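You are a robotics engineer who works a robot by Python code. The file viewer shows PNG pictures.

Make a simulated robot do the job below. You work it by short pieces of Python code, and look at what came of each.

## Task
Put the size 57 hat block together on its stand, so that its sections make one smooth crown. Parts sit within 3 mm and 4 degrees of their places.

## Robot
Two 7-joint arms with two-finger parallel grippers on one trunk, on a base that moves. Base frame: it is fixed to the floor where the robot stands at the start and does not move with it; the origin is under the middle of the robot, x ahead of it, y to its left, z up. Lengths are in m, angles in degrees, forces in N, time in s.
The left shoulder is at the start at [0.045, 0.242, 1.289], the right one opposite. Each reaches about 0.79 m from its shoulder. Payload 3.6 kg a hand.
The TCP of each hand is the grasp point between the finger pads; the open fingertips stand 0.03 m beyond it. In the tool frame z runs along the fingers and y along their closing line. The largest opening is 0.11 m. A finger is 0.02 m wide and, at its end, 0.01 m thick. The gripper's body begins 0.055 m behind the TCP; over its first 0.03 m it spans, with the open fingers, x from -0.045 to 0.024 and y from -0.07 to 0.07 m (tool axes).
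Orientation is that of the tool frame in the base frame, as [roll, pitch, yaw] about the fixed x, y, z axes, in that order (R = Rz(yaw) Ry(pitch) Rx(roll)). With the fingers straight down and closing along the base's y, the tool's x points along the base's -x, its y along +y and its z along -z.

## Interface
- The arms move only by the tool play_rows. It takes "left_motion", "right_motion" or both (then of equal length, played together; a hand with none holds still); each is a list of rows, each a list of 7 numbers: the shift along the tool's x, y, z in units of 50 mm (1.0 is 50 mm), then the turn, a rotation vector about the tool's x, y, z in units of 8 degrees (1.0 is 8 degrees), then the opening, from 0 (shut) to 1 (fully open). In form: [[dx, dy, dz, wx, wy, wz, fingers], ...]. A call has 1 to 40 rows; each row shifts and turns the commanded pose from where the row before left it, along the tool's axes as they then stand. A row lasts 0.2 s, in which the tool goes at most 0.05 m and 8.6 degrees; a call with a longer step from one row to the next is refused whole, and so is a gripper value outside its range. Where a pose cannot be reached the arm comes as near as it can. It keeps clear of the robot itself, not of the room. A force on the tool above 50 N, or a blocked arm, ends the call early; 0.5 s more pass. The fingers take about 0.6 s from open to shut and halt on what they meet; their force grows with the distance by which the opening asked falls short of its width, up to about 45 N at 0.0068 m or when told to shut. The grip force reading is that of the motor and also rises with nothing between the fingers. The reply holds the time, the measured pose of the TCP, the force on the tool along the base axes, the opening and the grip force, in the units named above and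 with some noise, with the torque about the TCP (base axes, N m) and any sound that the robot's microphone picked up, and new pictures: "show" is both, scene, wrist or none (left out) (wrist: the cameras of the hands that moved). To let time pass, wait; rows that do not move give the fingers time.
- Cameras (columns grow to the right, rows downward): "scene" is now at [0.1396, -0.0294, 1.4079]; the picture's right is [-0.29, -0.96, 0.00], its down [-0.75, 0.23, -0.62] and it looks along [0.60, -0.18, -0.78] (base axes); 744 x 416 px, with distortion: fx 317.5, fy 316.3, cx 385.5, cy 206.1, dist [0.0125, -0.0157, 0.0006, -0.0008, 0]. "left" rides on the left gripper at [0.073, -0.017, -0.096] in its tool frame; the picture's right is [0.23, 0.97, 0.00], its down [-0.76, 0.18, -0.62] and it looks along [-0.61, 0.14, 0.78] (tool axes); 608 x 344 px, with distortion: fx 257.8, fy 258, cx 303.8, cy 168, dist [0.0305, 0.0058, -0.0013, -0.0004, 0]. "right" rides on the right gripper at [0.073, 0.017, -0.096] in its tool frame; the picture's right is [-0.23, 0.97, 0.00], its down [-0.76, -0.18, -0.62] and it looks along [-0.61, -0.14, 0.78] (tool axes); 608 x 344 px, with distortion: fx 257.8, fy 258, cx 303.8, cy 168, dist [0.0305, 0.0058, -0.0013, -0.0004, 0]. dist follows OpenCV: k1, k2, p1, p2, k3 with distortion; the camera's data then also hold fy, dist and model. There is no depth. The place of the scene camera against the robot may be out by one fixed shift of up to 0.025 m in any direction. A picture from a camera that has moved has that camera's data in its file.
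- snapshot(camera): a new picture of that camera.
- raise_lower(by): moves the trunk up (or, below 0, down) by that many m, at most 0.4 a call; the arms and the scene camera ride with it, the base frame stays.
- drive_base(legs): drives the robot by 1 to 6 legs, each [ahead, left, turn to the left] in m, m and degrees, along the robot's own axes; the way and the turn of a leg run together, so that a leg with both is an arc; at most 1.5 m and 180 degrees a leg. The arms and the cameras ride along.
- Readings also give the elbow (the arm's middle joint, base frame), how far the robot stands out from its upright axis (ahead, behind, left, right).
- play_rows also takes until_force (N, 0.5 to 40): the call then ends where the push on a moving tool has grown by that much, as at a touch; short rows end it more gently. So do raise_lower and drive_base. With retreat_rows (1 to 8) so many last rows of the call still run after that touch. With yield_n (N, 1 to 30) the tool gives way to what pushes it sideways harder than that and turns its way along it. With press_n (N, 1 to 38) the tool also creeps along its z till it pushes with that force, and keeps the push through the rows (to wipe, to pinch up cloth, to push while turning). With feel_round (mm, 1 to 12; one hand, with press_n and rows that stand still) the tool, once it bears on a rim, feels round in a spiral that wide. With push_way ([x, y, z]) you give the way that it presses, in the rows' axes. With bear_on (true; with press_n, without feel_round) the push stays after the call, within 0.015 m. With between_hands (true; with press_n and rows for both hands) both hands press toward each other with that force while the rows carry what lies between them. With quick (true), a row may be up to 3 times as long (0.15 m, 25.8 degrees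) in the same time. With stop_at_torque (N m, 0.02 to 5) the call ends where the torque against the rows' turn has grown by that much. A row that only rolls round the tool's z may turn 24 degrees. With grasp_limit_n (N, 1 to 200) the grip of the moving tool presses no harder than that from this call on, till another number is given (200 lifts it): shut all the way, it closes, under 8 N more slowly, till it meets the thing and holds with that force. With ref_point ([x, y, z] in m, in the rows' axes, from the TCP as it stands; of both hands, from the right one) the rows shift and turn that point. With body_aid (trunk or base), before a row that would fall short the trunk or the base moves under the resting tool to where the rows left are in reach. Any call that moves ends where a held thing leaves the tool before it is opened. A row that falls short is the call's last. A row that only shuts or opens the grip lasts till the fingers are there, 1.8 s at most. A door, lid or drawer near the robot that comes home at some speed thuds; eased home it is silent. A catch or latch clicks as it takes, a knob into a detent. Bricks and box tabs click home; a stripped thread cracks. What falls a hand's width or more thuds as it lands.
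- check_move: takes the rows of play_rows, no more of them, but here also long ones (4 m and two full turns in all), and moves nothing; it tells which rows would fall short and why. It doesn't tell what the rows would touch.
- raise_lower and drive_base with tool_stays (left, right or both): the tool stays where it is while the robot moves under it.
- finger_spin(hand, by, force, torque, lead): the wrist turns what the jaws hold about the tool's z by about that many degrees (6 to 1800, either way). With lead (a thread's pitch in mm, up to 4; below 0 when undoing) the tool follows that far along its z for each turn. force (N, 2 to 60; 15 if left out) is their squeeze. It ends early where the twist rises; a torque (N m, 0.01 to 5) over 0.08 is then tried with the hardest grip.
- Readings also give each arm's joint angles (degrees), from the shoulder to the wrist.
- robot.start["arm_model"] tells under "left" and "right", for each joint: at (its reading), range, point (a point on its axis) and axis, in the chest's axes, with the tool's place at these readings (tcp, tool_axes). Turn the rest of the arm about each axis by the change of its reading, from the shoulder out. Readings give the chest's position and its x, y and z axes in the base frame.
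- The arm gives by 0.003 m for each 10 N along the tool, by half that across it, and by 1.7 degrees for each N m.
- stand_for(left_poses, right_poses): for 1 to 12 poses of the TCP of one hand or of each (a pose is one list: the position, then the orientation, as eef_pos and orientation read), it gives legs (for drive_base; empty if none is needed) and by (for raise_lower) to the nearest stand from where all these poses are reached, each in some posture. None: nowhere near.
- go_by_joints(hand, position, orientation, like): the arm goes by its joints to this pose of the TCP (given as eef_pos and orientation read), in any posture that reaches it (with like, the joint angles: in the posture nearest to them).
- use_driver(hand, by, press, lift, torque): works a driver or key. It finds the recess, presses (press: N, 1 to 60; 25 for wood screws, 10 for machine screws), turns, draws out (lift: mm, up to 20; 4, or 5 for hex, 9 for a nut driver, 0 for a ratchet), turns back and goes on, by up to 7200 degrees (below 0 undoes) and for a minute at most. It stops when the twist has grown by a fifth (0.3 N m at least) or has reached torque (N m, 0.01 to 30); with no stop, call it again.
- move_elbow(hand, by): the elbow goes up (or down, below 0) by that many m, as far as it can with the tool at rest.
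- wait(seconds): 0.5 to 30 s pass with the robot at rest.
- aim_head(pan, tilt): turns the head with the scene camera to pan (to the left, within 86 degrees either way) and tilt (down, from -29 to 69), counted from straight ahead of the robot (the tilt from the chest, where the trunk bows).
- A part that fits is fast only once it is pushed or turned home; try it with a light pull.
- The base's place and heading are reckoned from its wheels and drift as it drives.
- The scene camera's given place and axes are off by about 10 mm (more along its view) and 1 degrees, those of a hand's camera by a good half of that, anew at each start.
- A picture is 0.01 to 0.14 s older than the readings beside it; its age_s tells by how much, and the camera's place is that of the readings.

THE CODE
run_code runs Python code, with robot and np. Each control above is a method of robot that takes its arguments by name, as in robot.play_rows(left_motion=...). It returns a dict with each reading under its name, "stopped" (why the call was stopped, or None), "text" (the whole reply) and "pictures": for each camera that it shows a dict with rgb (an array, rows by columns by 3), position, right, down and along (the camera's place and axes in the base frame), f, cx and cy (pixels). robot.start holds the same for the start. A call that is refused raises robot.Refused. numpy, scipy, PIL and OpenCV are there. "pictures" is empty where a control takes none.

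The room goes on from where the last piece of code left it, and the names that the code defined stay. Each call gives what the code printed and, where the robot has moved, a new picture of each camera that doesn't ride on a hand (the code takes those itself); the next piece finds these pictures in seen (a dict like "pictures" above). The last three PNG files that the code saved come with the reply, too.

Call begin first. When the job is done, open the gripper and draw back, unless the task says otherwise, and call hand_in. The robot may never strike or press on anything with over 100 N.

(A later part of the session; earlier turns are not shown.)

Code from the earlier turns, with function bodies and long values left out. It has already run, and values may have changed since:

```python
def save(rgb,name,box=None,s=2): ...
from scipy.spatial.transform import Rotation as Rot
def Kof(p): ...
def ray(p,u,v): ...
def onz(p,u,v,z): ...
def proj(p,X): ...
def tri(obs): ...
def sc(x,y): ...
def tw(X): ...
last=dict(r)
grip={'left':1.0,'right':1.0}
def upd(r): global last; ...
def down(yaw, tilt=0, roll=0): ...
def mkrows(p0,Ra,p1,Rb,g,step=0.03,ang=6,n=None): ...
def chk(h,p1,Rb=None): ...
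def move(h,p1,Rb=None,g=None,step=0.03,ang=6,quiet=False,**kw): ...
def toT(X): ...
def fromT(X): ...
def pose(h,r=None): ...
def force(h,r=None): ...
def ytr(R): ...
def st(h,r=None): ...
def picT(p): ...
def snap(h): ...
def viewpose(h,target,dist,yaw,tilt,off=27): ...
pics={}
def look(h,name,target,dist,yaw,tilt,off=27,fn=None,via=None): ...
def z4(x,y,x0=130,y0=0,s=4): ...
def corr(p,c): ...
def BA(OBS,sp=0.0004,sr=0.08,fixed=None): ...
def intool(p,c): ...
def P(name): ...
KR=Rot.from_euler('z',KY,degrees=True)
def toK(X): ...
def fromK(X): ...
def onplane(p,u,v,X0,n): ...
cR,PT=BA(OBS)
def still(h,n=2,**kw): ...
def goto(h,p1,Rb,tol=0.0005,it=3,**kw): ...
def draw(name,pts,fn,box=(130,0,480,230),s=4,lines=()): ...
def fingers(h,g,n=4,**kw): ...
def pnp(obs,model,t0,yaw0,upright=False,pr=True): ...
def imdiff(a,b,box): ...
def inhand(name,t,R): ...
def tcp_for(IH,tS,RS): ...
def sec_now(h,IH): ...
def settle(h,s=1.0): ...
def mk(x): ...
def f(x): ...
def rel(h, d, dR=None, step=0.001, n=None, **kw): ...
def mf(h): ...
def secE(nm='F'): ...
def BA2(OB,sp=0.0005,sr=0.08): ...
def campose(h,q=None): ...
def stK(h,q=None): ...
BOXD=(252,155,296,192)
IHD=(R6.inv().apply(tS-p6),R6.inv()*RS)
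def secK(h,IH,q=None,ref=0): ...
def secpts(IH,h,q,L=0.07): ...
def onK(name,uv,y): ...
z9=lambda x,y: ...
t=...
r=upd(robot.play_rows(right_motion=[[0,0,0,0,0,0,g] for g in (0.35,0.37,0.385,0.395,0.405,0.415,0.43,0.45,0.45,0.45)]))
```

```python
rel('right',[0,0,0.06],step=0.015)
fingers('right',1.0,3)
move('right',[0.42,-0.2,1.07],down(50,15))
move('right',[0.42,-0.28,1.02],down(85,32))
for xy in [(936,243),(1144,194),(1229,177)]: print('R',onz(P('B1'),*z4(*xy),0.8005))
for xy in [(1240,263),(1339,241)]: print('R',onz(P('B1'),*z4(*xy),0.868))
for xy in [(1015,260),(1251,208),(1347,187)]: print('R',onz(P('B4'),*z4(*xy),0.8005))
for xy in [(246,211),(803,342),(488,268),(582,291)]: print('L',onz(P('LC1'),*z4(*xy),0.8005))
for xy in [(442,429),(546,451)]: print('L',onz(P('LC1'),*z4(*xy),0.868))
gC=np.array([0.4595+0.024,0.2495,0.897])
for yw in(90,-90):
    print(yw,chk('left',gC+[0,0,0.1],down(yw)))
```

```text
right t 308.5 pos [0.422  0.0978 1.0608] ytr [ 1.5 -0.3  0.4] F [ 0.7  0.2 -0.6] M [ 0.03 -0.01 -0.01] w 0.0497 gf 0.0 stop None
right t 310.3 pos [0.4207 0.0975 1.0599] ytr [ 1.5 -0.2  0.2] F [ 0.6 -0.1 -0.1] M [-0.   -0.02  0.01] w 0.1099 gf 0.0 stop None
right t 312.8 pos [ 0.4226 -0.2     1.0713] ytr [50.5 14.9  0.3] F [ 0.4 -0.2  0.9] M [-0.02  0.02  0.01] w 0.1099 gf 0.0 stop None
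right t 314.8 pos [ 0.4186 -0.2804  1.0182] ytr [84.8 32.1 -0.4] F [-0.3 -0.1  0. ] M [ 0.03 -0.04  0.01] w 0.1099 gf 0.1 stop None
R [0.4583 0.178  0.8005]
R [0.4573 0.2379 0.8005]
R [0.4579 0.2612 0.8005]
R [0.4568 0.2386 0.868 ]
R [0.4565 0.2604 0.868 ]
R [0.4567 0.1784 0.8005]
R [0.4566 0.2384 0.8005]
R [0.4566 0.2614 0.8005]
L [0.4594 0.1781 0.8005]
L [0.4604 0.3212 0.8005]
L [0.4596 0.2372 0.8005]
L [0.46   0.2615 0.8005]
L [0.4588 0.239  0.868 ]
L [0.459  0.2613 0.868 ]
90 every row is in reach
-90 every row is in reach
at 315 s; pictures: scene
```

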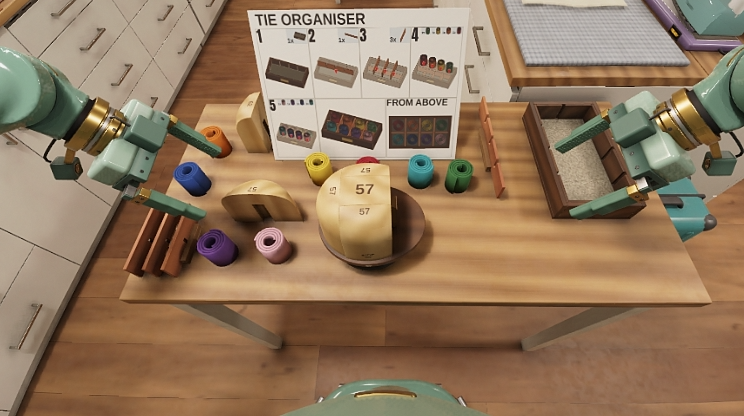

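```python
move('left',[0.46,0.27,1.04],down(-30,5))
RC=down(89.8);gC=np.array([0.4588+0.024,0.2496,0.897])
move('left',[0.48,0.26,1.04],RC)
print(chk('left',gC,RC))
move('left',gC+[0,0,0.075],RC,step=0.015);settle('left',0.6)
pics['C1']=snap('left');draw('C1',[[0.4585,0.178,0.8],[0.459,0.3212,0.8],[0.4588,0.2496,0.9045]],'a.png')
print(last['left_joint angles'])
```

```text
left t 317.4 pos [0.4607 0.2703 1.04  ] ytr [-30.   5.   0.] F [ 0.6 -0.8 -0.3] M [0.   0.02 0.01] w 0.1098 gf 0.1 stop None
left t 321.8 pos [0.4816 0.2588 1.0404] ytr [90.  -0.   0.3] F [-0.  -0.2 -0.2] M [ 0.01 -0.02  0.03] w 0.1098 gf 0.0 stop None
every row is in reach
left t 323.2 pos [0.482  0.2505 0.9724] ytr [89.8  0.2 -0.1] F [-0.2 -0.6  0.2] M [-0.01 -0.   -0.02] w 0.1098 gf 0.1 stop None
left t 323.8 pos [0.482  0.2505 0.9728] ytr [89.8  0.2 -0.2] F [ 0.  -1.  -0.6] M [-0.01 -0.    0.  ] w 0.1098 gf 0.0 stop None
[88.3, 43.5, -105.6, 91.9, 108.9, -83.9, 163.6]
at 324 s; pictures: scene, a.png
```

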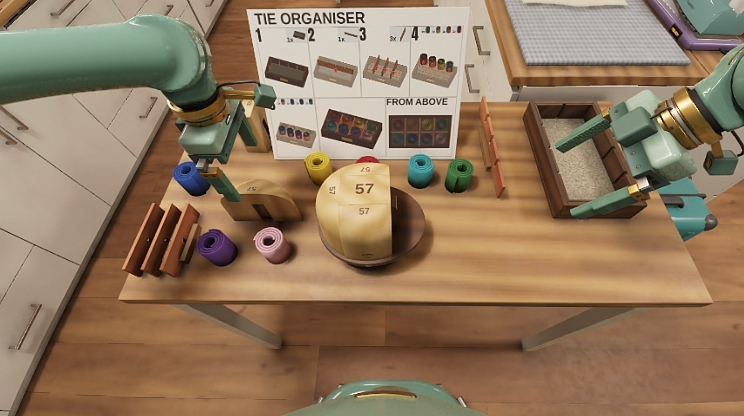

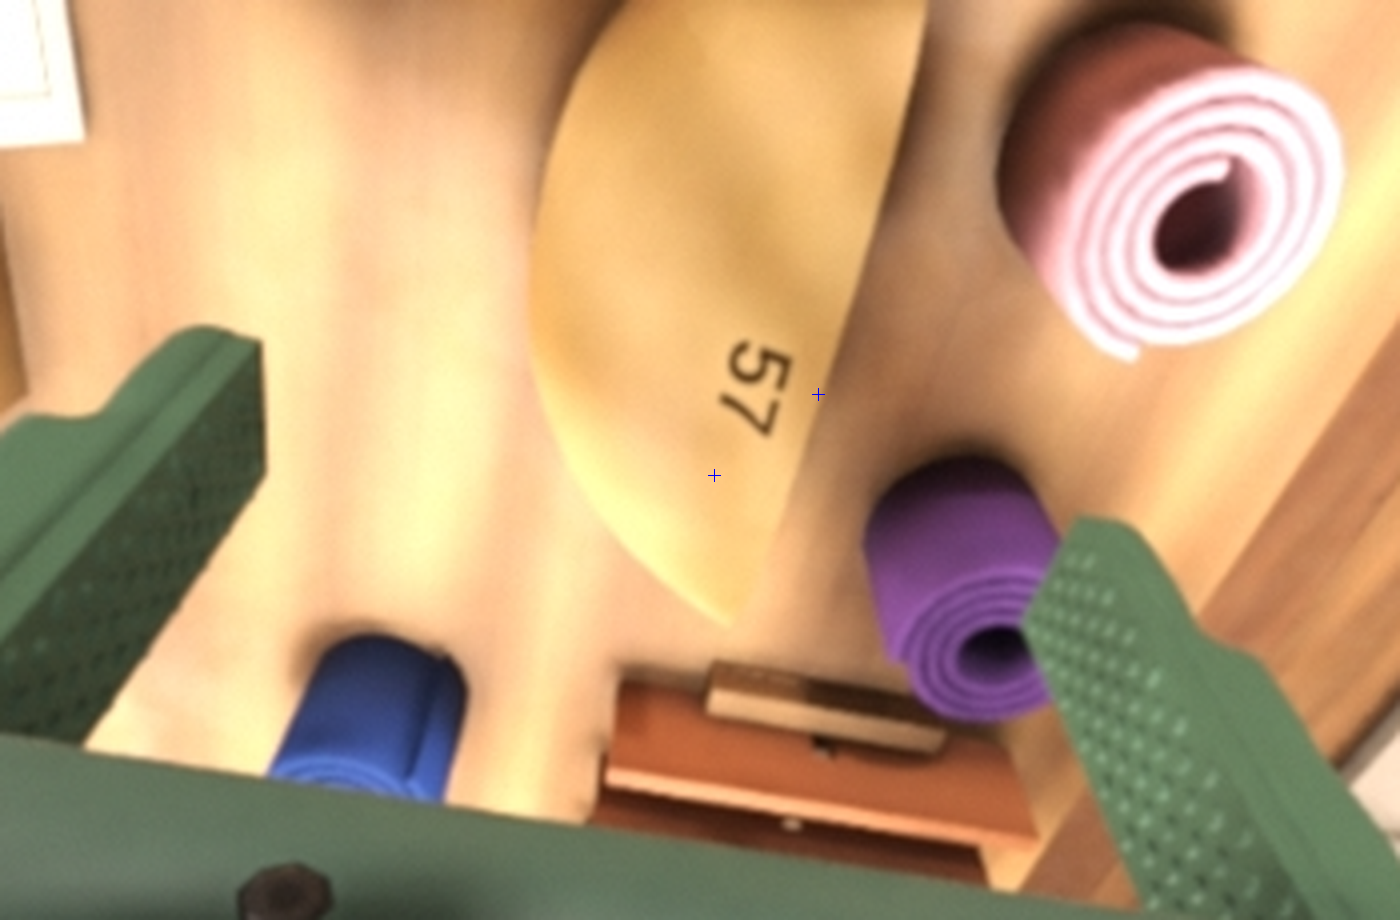

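```python
print(onz(P('C1'),*z4(823,394),0.9045))
for xy in [(530,300),(535,200),(545,400)]: print(onplane(P('C1'),*z4(*xy),[0,0.2496,0],[0,1,0]))
fingers('left',0.7,3)
move('left',gC+[0,0,0.04],RC,step=0.01)
move('left',gC,RC,step=0.004,until_force=5);settle('left',0.6)
pics['C2']=snap('left');p,R=campose('left',pics['C2']);print(p,ytr(R))
draw('C2',[[0.4585,0.178,0.8],[0.459,0.3212,0.8],[0.4588,0.2496,0.9045]],'a.png')
```

```text
[0.4579 0.2493 0.9045]
[0.5096 0.2496 0.8908]
[0.5159 0.2496 0.8323]
[0.5025 0.2496 0.9287]
left t 325.6 pos [0.4823 0.2505 0.9724] ytr [89.8  0.2 -0.1] F [-0.6  0.4  0.1] M [-0.01  0.02 -0.01] w 0.077 gf 0.1 stop None
left t 326.8 pos [0.4822 0.2496 0.9376] ytr [89.7 -0.1 -0.2] F [ 0.   0.  -0.2] M [ 0.   -0.01  0.  ] w 0.077 gf 0.1 stop None
left t 329.4 pos [0.4836 0.2495 0.8958] ytr [89.7 -0.1 -0.2] F [-0.1 -0.  -0.8] M [ 0.01  0.   -0.01] w 0.077 gf 0.0 stop None
left t 330.0 pos [0.4834 0.2495 0.8959] ytr [89.7 -0.1 -0.2] F [ 0.9  0.3 -0.3] M [-0.02  0.01 -0.01] w 0.077 gf 0.0 stop None
[0.4827 0.2495 0.8956] [89.7072 -0.0033 -0.2496]
at 330 s; pictures: scene, a.png
```

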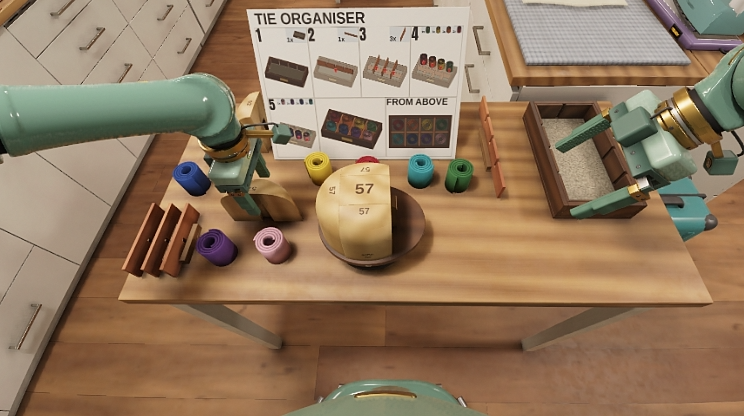

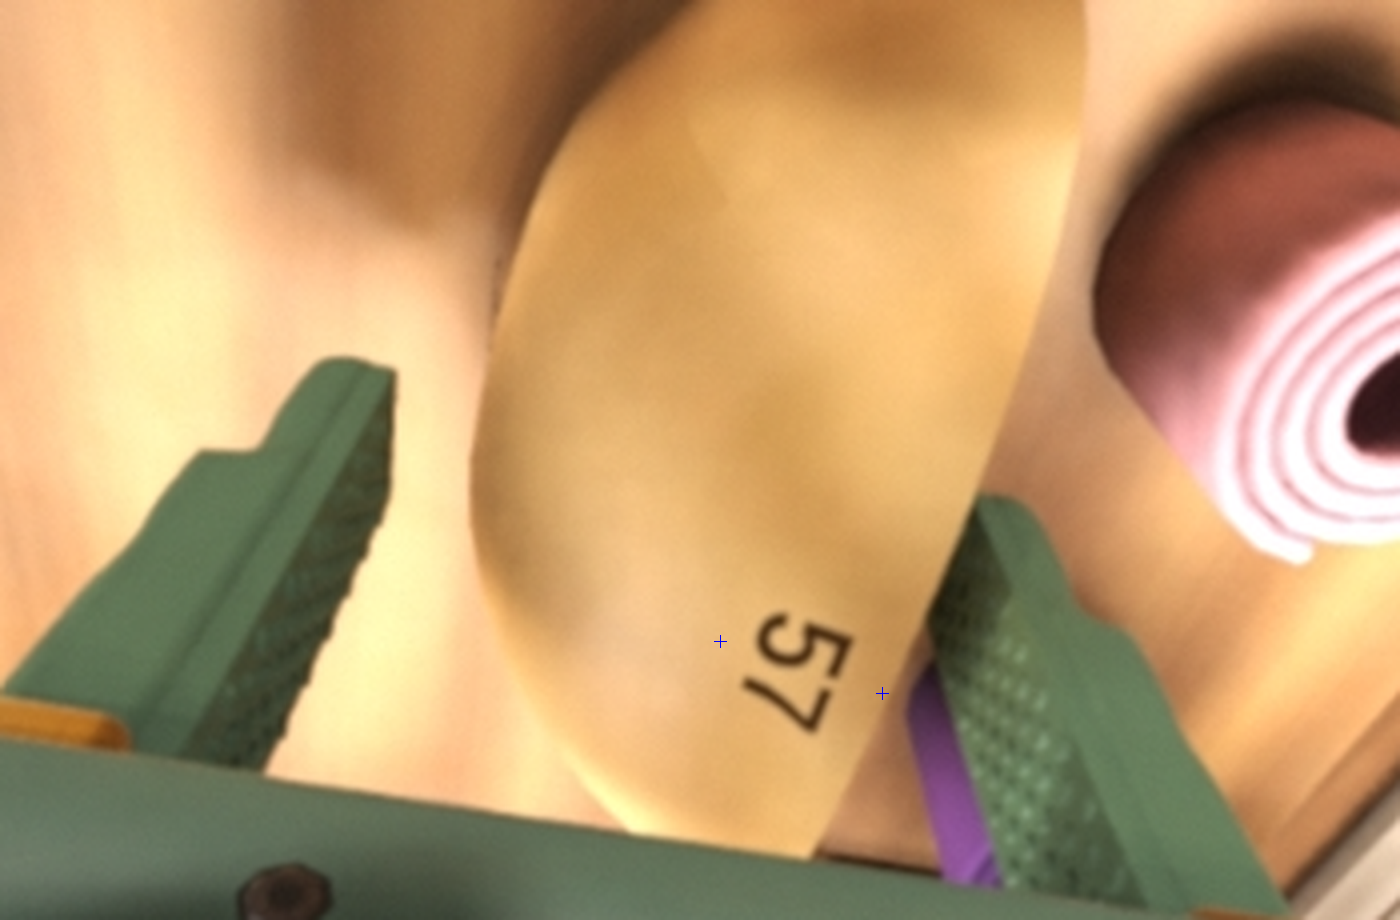

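```python
print(onz(P('C2'),*z4(888,693),0.9045),onplane(P('C2'),*z4(471,470),[0,0.2496,0],[0,1,0]))
rel('left',[0.001,0,0.0005],step=0.001)
fingers('left',0.54,4)
fingers('left',0.45,6,grasp_limit_n=12)
fingers('left',0.0,1,grasp_limit_n=12);settle('left',0.5);print(mf('left'))
fingers('left',0.0,1,grasp_limit_n=200);settle('left',0.5);print(mf('left'))
pics['C3']=snap('left');p,R=campose('left',pics['C3']);print(p,ytr(R))
BOXC=(312,150,346,186)
print(imdiff(pics['C2'],pics['C3'],BOXC))
pC,RgC=pose('left')
for dz in (0.004,0.010,0.02):
    move('left',pC+[0,0,dz],RgC,step=0.002);settle('left',1.0)
    pics['C4']=snap('left');print(mf('left'),imdiff(pics['C3'],pics['C4'],BOXC))
save(pics['C4']['rgb'],'a.png',(130,0,480,230),4)
```

```text
[0.4581 0.2495 0.9045] [0.5109 0.2496 0.8724]
left t 330.7 pos [0.4845 0.2499 0.8954] ytr [89.7 -0.1 -0.2] F [ 0.4 -0.1 -0.1] M [0.02 0.01 0.01] w 0.077 gf 0.1 stop None
left t 332.3 pos [0.4843 0.2497 0.8951] ytr [89.7 -0.1 -0.1] F [0.  0.1 0. ] M [0.   0.01 0.  ] w 0.0588 gf 0.0 stop None
left t 334.3 pos [0.4846 0.2501 0.895 ] ytr [89.8 -0.1  0. ] F [-0.7 -1.   0.1] M [ 0.01 -0.02  0.01] w 0.053 gf 11.7 stop None
left t 335.1 pos [0.4847 0.2502 0.895 ] ytr [89.8 -0.1  0. ] F [-0.2 -0.1  0.6] M [ 0.01  0.05 -0.03] w 0.053 gf 11.5 stop None
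left t 335.6 pos [0.4847 0.2502 0.895 ] ytr [89.8 -0.1  0. ] F [ 0.2 -0.8  1.5] M [-0.02 -0.01 -0.02] w 0.053 gf 11.8 stop None
[-0.95  0.41  0.24]
left t 336.7 pos [0.4844 0.2501 0.8951] ytr [89.7 -0.1 -0.4] F [ 0.7 -0.   1.9] M [ 0.01 -0.24 -0.01] w 0.0527 gf 43.9 stop None
left t 337.2 pos [0.4843 0.2502 0.8951] ytr [89.7 -0.1 -0.4] F [0.1 0.  1.5] M [-0.02 -0.2   0.  ] w 0.0527 gf 43.4 stop None
[0.53 0.43 1.45]
[0.4841 0.2496 0.8956] [89.7524 -0.0621 -0.3031]
(2.82, -0.16, 0.98)
left t 338.1 pos [0.4834 0.2484 0.8982] ytr [89.8 -0.1  0. ] F [ 0.1 -0.4 -2.7] M [ 0.02 -0.   -0.01] w 0.0525 gf 42.6 stop None
left t 339.1 pos [0.4836 0.2484 0.8983] ytr [89.8 -0.1  0. ] F [-0.9 -0.4 -2. ] M [-0.02 -0.04  0.  ] w 0.0525 gf 42.9 stop None
[ 0.19  0.03 -2.96] (-0.37, -0.12, 0.98)
left t 340.2 pos [0.4856 0.2504 0.9052] ytr [89.8 -0.1 -0.1] F [ 0.1 -0.  -2.7] M [-0.04  0.02 -0.02] w 0.0525 gf 43.5 stop None
left t 341.2 pos [0.4853 0.2504 0.9055] ytr [89.6 -0.1 -0.4] F [-0.1 -1.3 -3. ] M [-0.03 -0.04  0.02] w 0.0525 gf 43.1 stop None
[-0.04  0.3  -2.6 ] (-0.37, -0.13, 0.98)
left t 342.5 pos [0.484  0.2508 0.915 ] ytr [89.6 -0.1 -0.4] F [ 0.1 -0.4 -1.6] M [-0.   -0.01 -0.01] w 0.0525 gf 43.2 stop None
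left t 343.5 pos [0.4842 0.2506 0.9149] ytr [89.6 -0.1 -0.4] F [ 0.6  0.7 -2. ] M [-0.   -0.02  0.  ] w 0.0525 gf 43.2 stop None
[-0.11 -0.02 -2.66] (-0.39, -0.13, 0.98)
at 344 s; pictures: scene, a.png
```

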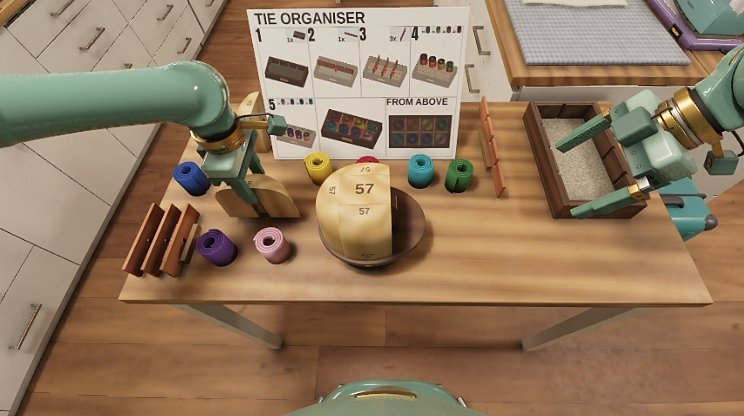

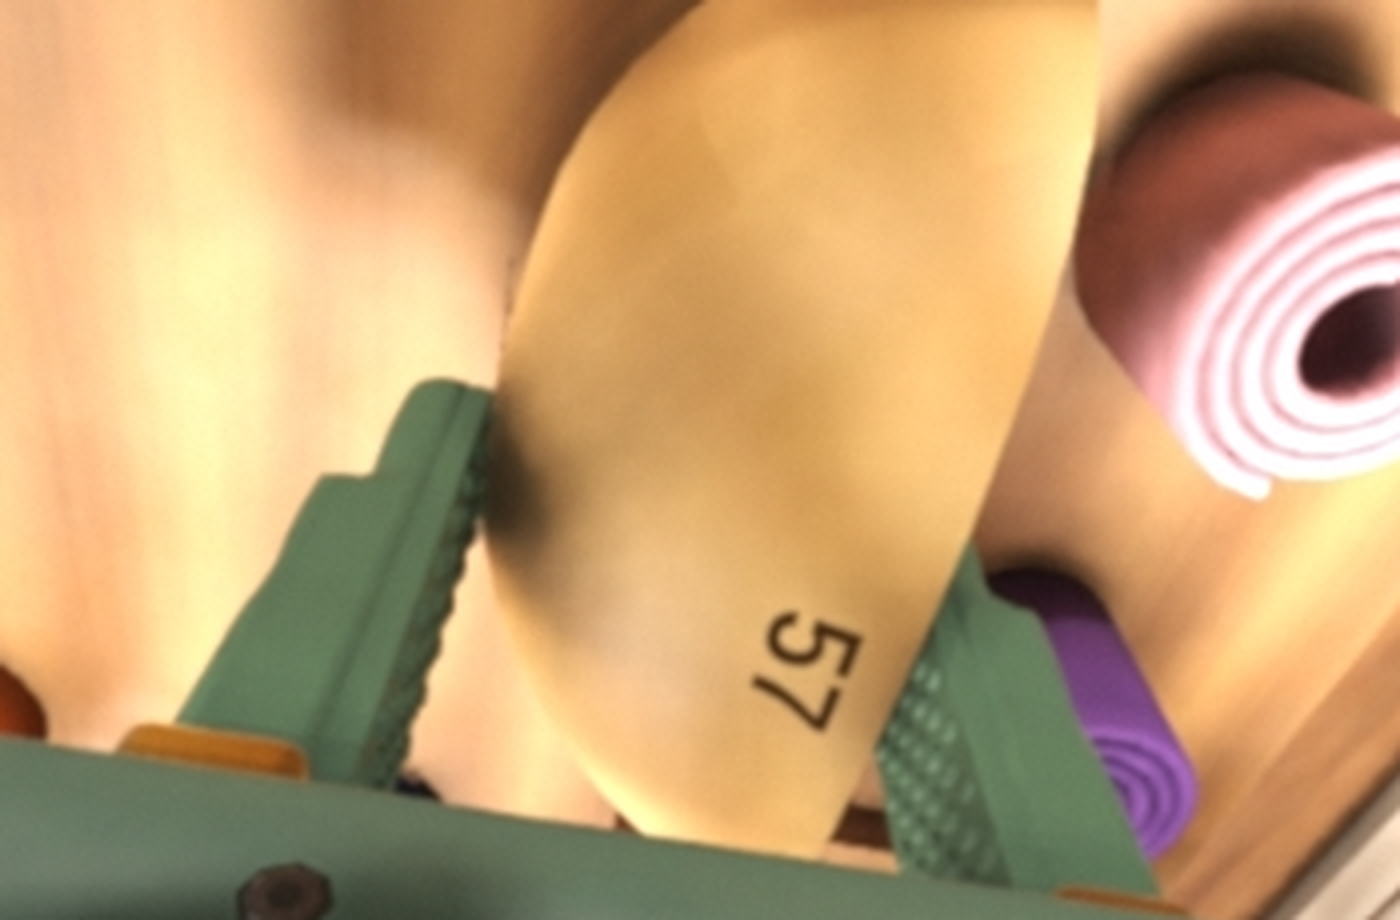

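```python
p3,R3=campose('left',pics['C3'])
tS=np.array([0.4576,0.2496,0.8005]);RS=Rot.from_euler('ZYX',[-0.2,0.25,0],degrees=True)
IHC=(R3.inv().apply(tS-p3),R3.inv()*RS);print(IHC[0])
RSt=KR*Rot.from_euler('z',-90,degrees=True)
pT,RT=tcp_for(IHC,fromK([0,-0.04-0.016,0.078]),RSt);print(pT,ytr(RT))
p,R=pose('left')
move('left',[p[0],p[1],1.0],R,step=0.015)
move('left',[0.45,0.24,1.03],down(30),step=0.015,ang=4)
move('left',[pT[0],0.19,1.087],RT,step=0.015,ang=4);settle('left',0.5)
print(imdiff(pics['C4'],snap('left'),BOXC));t=chk('left',[pT[0],pT[1]-0.002,1.087],RT);print(t)
if 'every row' in t:
    move('left',[pT[0],pT[1]-0.002,1.087],RT,step=0.015)
    move('left',pT,RT,step=0.005,until_force=4);settle('left',0.6)
    pics['G1']=snap('left');print(imdiff(pics['C4'],pics['G1'],BOXC));secK('left',IHC,pics['G1'])
    move('right',[0.425,-0.22,1.01],down(85,34),step=0.015);settle('right',0.5)
    pics['G1R']=snap('right')
    draw('G1R',list(secpts(IHC,'left',pics['G1'],0.0716))+[PT[n] for n in('RboF','RboN')],'a.png')
```

```text
[-0.     0.027  0.095]
[ 0.4255 -0.0464  1.0352] [ 1.6021 -0.0619 -0.5531]
left t 345.1 pos [0.4846 0.2515 1.0015] ytr [89.6 -0.1 -0.5] F [-0.2 -1.  -3.1] M [-0.03  0.03 -0.03] w 0.0525 gf 42.4 stop None
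left t 348.5 pos [0.4497 0.2401 1.0292] ytr [30.1 -0.1  0.2] F [ 0.6 -0.4 -2.8] M [-0.02  0.01 -0.01] w 0.0525 gf 43.0 stop None
left t 350.5 pos [0.4238 0.1882 1.0866] ytr [ 1.8  0.1 -0.8] F [ 0.4 -0.5 -1.8] M [ 0.02 -0.01 -0.03] w 0.0525 gf 42.7 stop None
left t 351.0 pos [0.4239 0.1882 1.0864] ytr [ 1.9 -0.  -0.7] F [ 0.4 -0.  -2.2] M [-0.03 -0.02  0.01] w 0.0525 gf 42.8 stop None
(-0.03, 0.05, 0.94)
every row is in reach
left t 354.7 pos [ 0.4264 -0.0471  1.0881] ytr [ 1.5 -0.1 -0.8] F [-0.   0.4 -2.8] M [-0.   -0.04 -0.01] w 0.0525 gf 43.0 stop None
left t 357.5 pos [ 0.424  -0.0469  1.0345] ytr [ 1.4 -0.1 -0.3] F [-0.4  0.1 -2.5] M [-0.04 -0.03 -0.01] w 0.0525 gf 42.9 stop None
left t 358.1 pos [ 0.4241 -0.0468  1.0345] ytr [ 1.4 -0.1 -0.3] F [ 0.   0.4 -2.9] M [ 0.02 -0.03 -0.02] w 0.0525 gf 43.1 stop None
(-0.03, 0.03, 0.93)
section in key [ -0.9 -56.1  76.4] ypr [-90.16   0.45  -0.01]
right t 359.5 pos [ 0.4244 -0.2193  1.0104] ytr [85.  33.7  0.2] F [ 0.5 -0.1  0.3] M [-0.03 -0.05 -0.01] w 0.1099 gf 0.0 stop None
right t 360.0 pos [ 0.4244 -0.2197  1.0105] ytr [85.1 33.7  0.2] F [-0.   0.4 -0.2] M [ 0.   -0.01  0.  ] w 0.1099 gf 0.1 stop None
at 360 s; pictures: scene, a.png
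```

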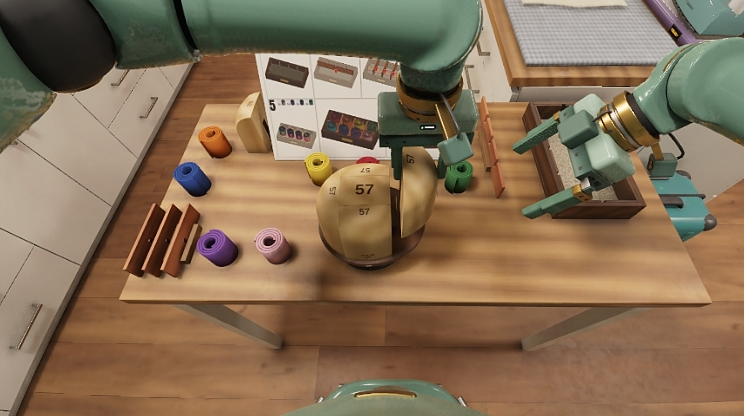

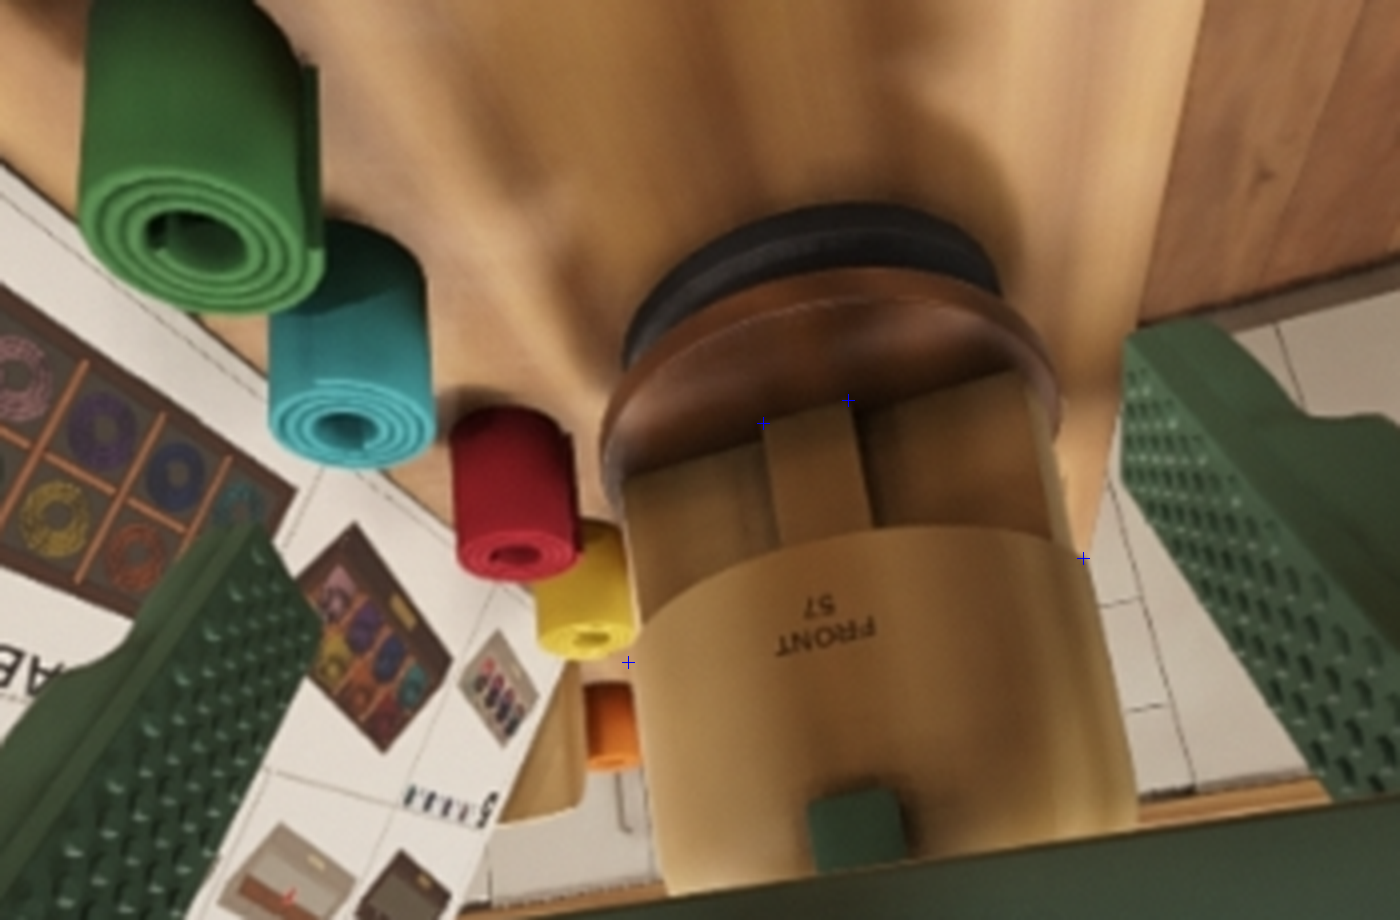

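```python
for n,xy,y in [('wall F',(622,481),-.04),('wall N',(1016,368),-.04),('rail F',(763,425),-.051),('rail N',(849,401),-.051),('label',(826,638),-.112),('57',(819,607),-.112),('secF',(645,720),-.056),('secF',(667,885),-.056)]:
    print(n,onK('G1R',z4(*xy),y))
t,RR=secK('left',IHC)
dR=RSt*(KR*RR).inv()
rel('left',KR.apply([-t[0],0.011,-0.001]),dR,step=0.002);settle('left',0.6);t,_=secK('left',IHC)
rel('left',KR.apply([-t[0]*0.7,(-0.040-t[1])+0.003,0]),step=0.0005,until_force=2);settle('left',0.6);print(mf('left'))
pics['G2']=snap('left');print(imdiff(pics['C4'],pics['G2'],BOXC));secK('left',IHC,pics['G2'])
pics['G2R']=snap('right')
draw('G2R',list(secpts(IHC,'left',pics['G2'],0.0716)),'a.png',box=(270,70,420,200),s=8)
```

```text
wall F [ 71.4 -40.    0.9]
wall N [-69.3 -40.   -0.1]
rail F [ 14.9 -51.    1.2]
rail N [-15.  -51.    1.3]
label [  -2.5 -112.   103.3]
57 [  -2.1 -112.    94.7]
secF [ 67.2 -56.   97.2]
secF [ 66.  -56.  150.1]
section in key [ -0.9 -56.   76.4] ypr [-90.16   0.45  -0.01]
left t 361.6 pos [ 0.4254 -0.0362  1.0339] ytr [ 1.5 -0.1 -0.7] F [-0.2  0.7 -2.5] M [0.   0.01 0.02] w 0.0525 gf 42.5 stop None
left t 362.2 pos [ 0.4254 -0.0366  1.0339] ytr [ 1.5 -0.1 -0.7] F [-0.7 -0.1 -2.6] M [-0.03  0.01  0.  ] w 0.0525 gf 43.0 stop None
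section in key [  0.6 -46.1  76.7] ypr [-90.04  -0.04   0.06]
left t 365.8 pos [ 0.4229 -0.0305  1.0355] ytr [ 1.5 -0.2 -0.9] F [ 0.3 -0.7 -2.2] M [-0.03  0.01 -0.03] w 0.0525 gf 42.7 stop stopped in row 16 (left hand): the force on the tool changed by as much as was asked; the commanded pose now lies on the row's line, as far along as the tool got
left t 366.4 pos [ 0.423  -0.0305  1.0356] ytr [ 1.6 -0.2 -0.9] F [-0.3 -0.8 -3.1] M [-0.2   0.04  0.06] w 0.0525 gf 43.0 stop None
[-0.26 -1.49 -3.08]
(-0.08, 0.05, 0.92)
section in key [  0.1 -39.8  76.1] ypr [-90.11  -0.28  -0.05]
at 366 s; pictures: scene, a.png
```

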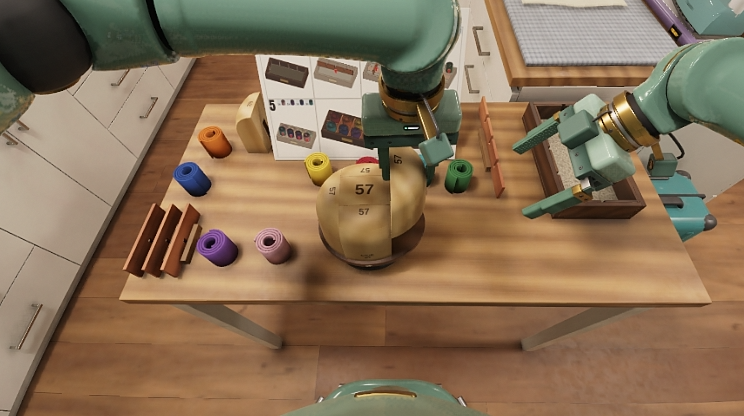

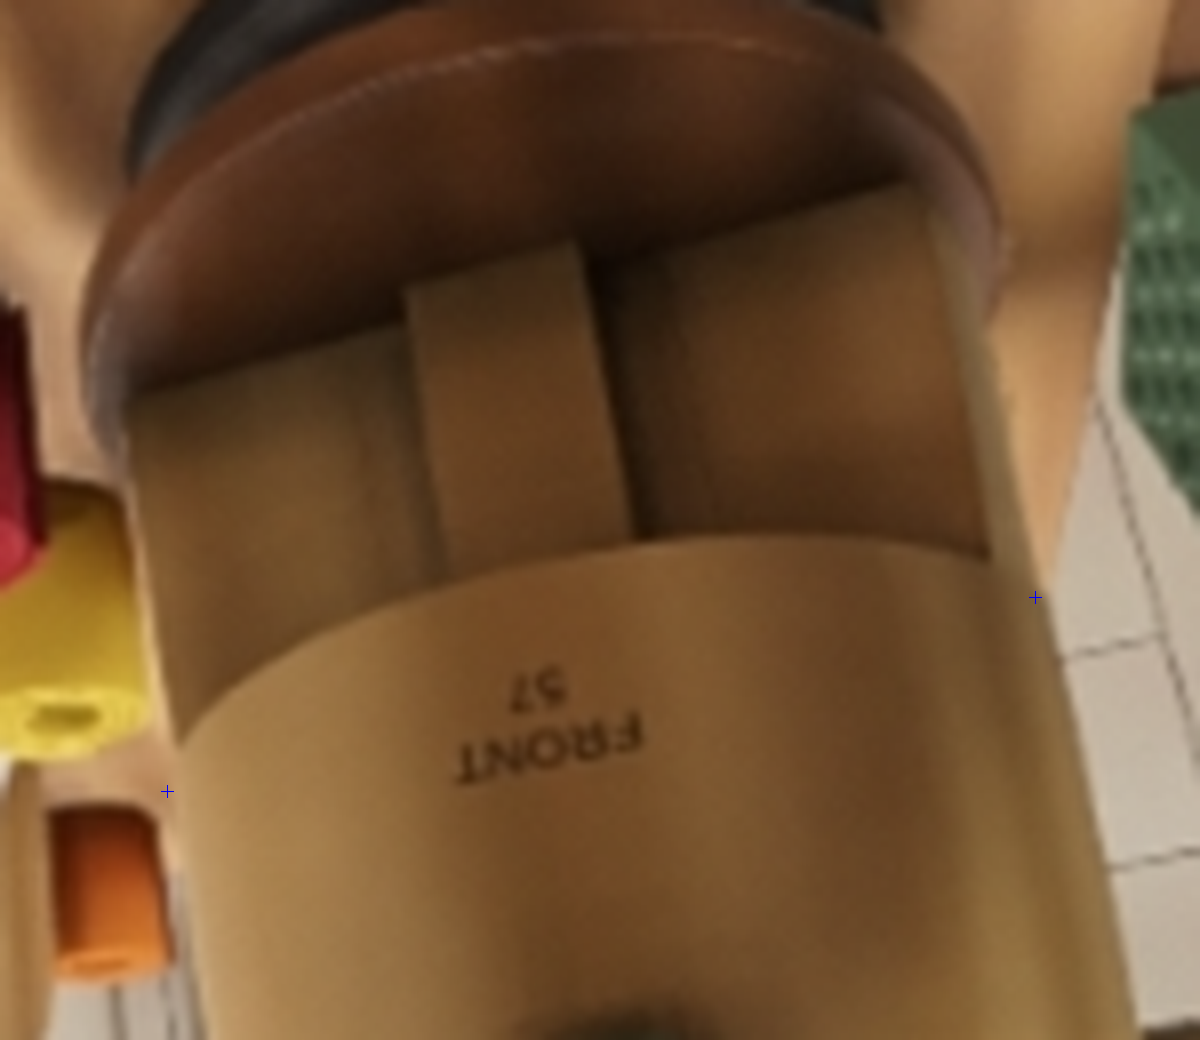

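```python
z8=lambda x,y:z4(x,y,270,70,8)
for n,xy,y in [('wall F',(124,402),-.04),('wall N',(918,180),-.04),('rail F',(405,290),-.051),('rail N',(577,239),-.051),('label',(549,748),-.0965),('57',(538,690),-.0965),('secF',(188,880),-.04),('secF',(208,1030),-.04),('secN',(1095,820),-.04),('secN',(1138,1010),-.04)]:
    print(n,onK('G2R',z8(*xy),y))
draw('G2',[PT['tNR'],PT['tFR']],'a.png')
```

```text
wall F [ 71.6 -40.    0.5]
wall N [-70.  -40.    0.6]
rail F [ 15.1 -51.    0.7]
rail N [-14.9 -51.    0.4]
label [ -1.8 -96.5 102.4]
57 [ -1.7 -96.5  94. ]
secF [ 69.7 -40.   92.6]
secF [ 69.2 -40.  118.6]
secN [-71.7 -40.  112.5]
secN [-70.7 -40.  141.1]
at 366 s; pictures: a.png
```

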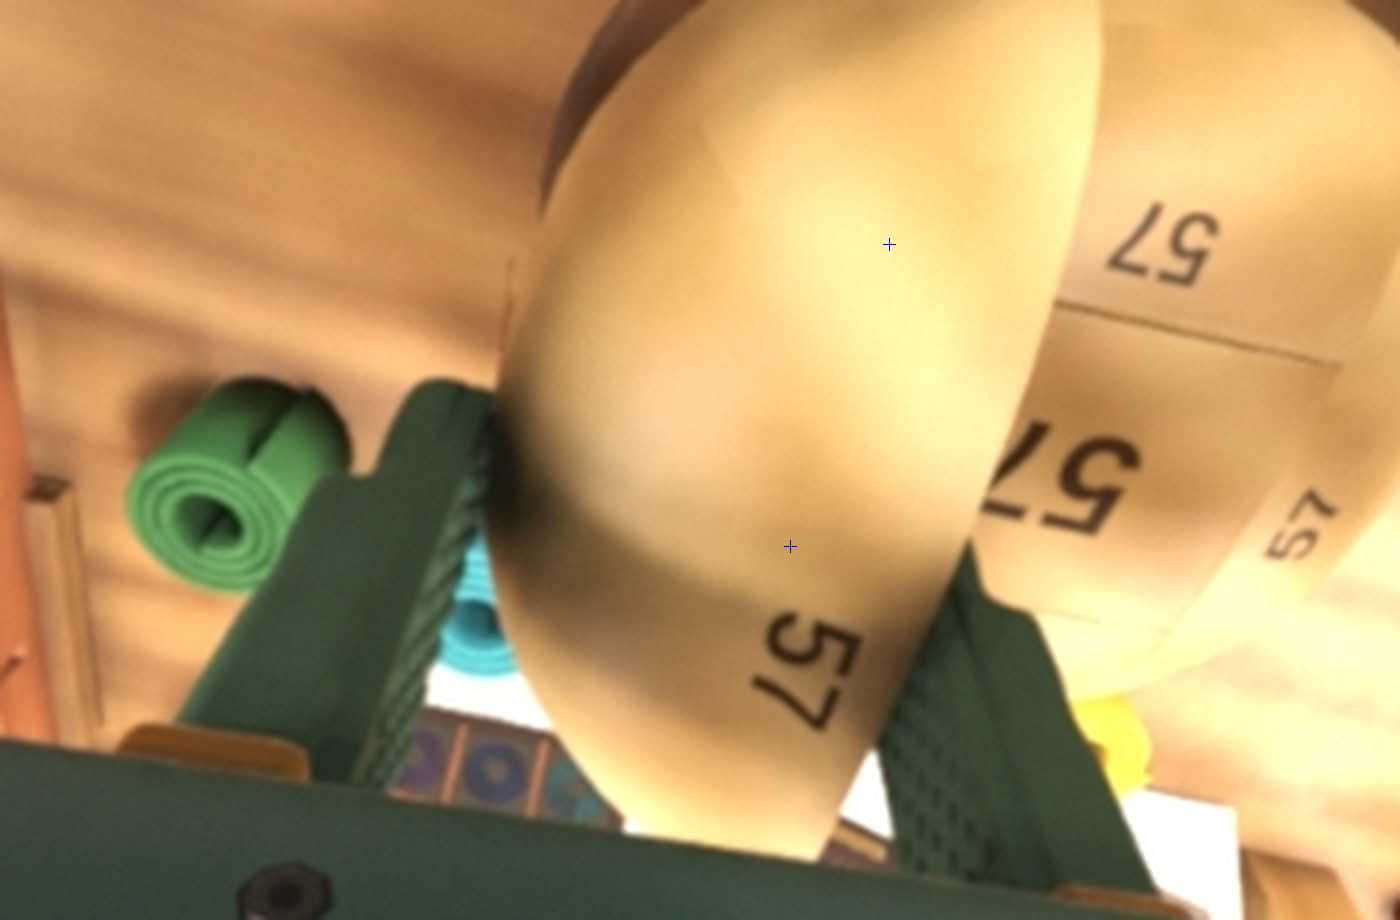

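```python
r=rel('left',KR.apply([0.0012,0,-0.005]),step=0.001,until_force=5)
settle('left',0.6);print(mf('left'));t,_=secK('left',IHC)
r=rel('left',KR.apply([(0.0012-t[0])*0.5,0,-0.017]),step=0.001,until_force=5)
settle('left',0.6);print(mf('left'));t,_=secK('left',IHC)
if not r['stopped']:
    r=rel('left',KR.apply([0,0,0.0425-t[2]]),step=0.001,until_force=5)
    settle('left',0.6);print(mf('left'))
pics['G3']=snap('left');print(imdiff(pics['C4'],pics['G3'],BOXC));t,_=secK('left',IHC,pics['G3'])
pics['G3R']=snap('right')
draw('G3R',list(secpts(IHC,'left',pics['G3'],0.0716)),'a.png',box=(270,70,420,200),s=8)
```

```text
left t 368.1 pos [ 0.4258 -0.0312  1.0299] ytr [ 1.6 -0.2 -0.7] F [ 1.1 -0.8 -2.8] M [-0.08  0.02  0.03] w 0.0525 gf 42.8 stop None
left t 368.7 pos [ 0.4258 -0.0312  1.0298] ytr [ 1.6 -0.3 -0.8] F [ 0.1 -0.4 -2.8] M [-0.08 -0.02  0.01] w 0.0525 gf 43.6 stop None
[ 0.03 -0.21 -2.65]
section in key [  1.7 -40.6  70.7] ypr [-90.09  -0.22  -0.1 ]
left t 372.7 pos [ 0.4255 -0.0312  1.0121] ytr [ 1.5  0.1 -0.6] F [ 1.   0.6 -2.5] M [ 0.03 -0.04  0.02] w 0.0525 gf 43.0 stop None
left t 373.3 pos [ 0.4255 -0.0311  1.0122] ytr [ 1.5 -0.  -0.7] F [ 0.2 -0.5 -3.2] M [ 0.01 -0.07  0.01] w 0.0525 gf 42.7 stop None
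[ 0.6   0.48 -2.8 ]
section in key [  0.6 -40.6  54.2] ypr [-90.13  -0.03   0.12]
left t 376.2 pos [ 0.4254 -0.0313  0.9996] ytr [ 1.5 -0.2 -0.6] F [-0.7 -0.7 -3.3] M [0.01 0.   0.03] w 0.0525 gf 42.6 stop None
left t 376.8 pos [ 0.4253 -0.0311  0.9998] ytr [ 1.5 -0.2 -0.6] F [-0.7 -0.2 -2. ] M [-0.06 -0.   -0.02] w 0.0525 gf 43.4 stop None
[ 0.26  0.42 -2.82]
(-0.1, -0.07, 0.93)
section in key [  2.  -40.4  42.1] ypr [-90.25  -0.14  -0.05]
at 377 s; pictures: scene, a.png
```

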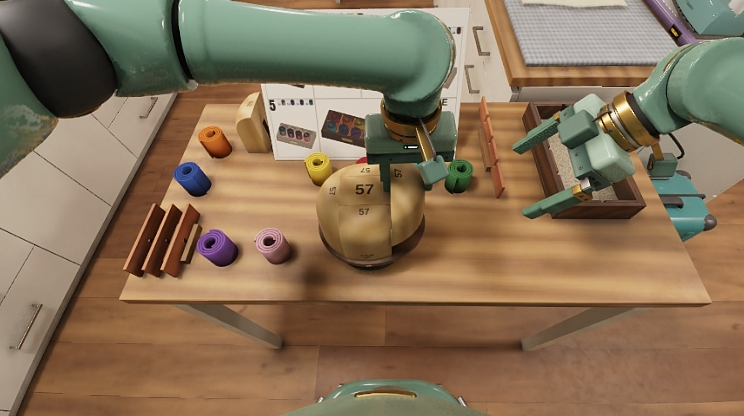

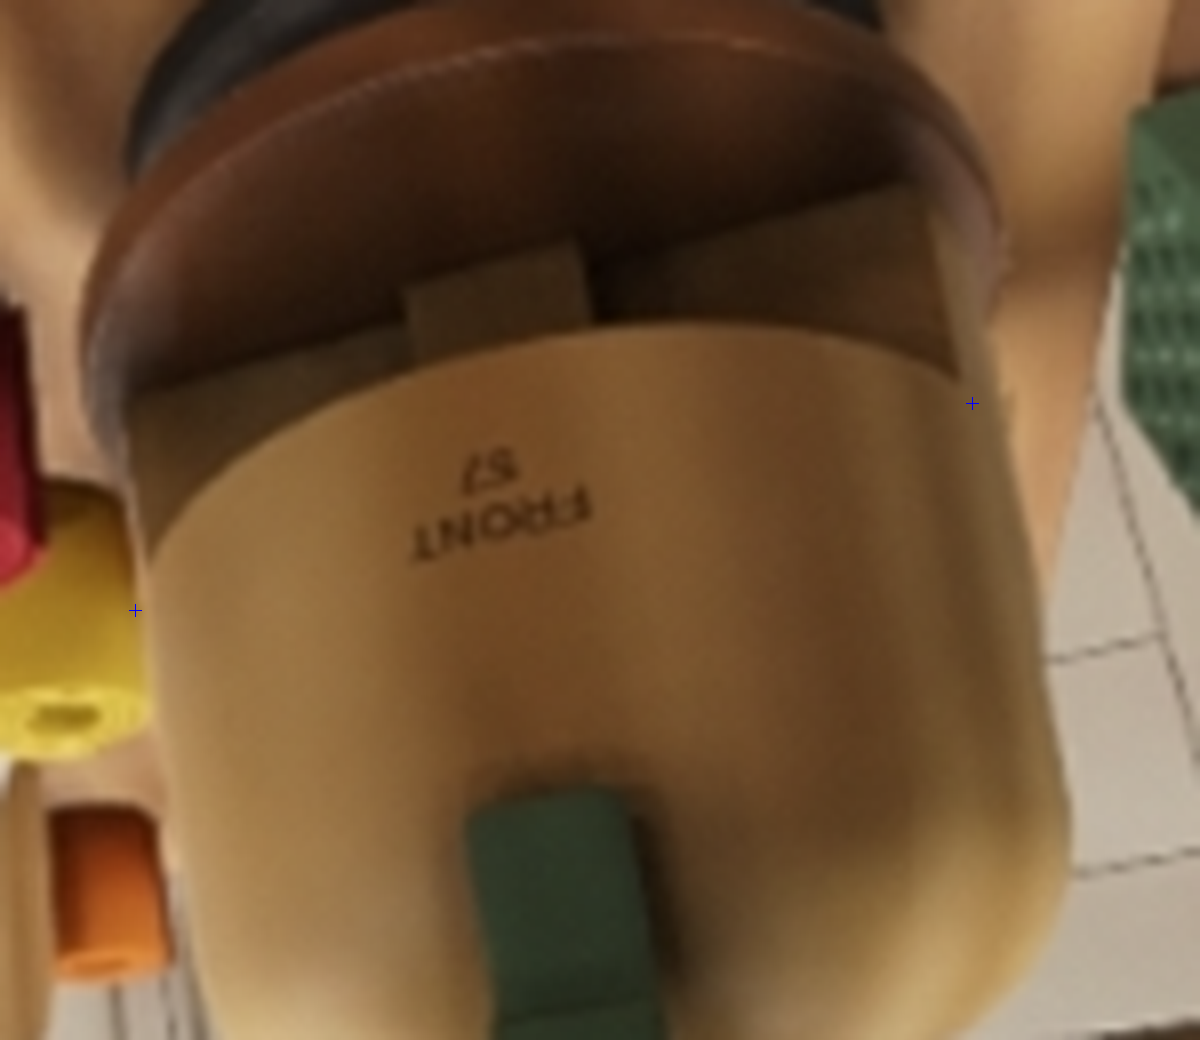

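```python
r=upd(robot.play_rows(left_motion=[[0,0,0,0,0,0,g] for g in (0.43,0.45,0.467,0.477,0.487,0.497,0.512,0.53,0.53,0.53)]));grip['left']=0.53
st('left');print([l for l in r['text'].split('\n') if 'sound' in l or 'heard' in l])
pics['G4']=snap('left');pics['G4R']=snap('right')
draw('G4R',[],'a.png',box=(270,70,420,200),s=8)
draw('G4',[],'b.png')
```

```text
left t 379.2 pos [ 0.4247 -0.0315  0.9996] ytr [ 1.4  0.2 -0.6] F [-0.2  0.   1.4] M [0. 0. 0.] w 0.0586 gf 0.2 stop None
[]
at 379 s; pictures: scene, a.png, b.png
```

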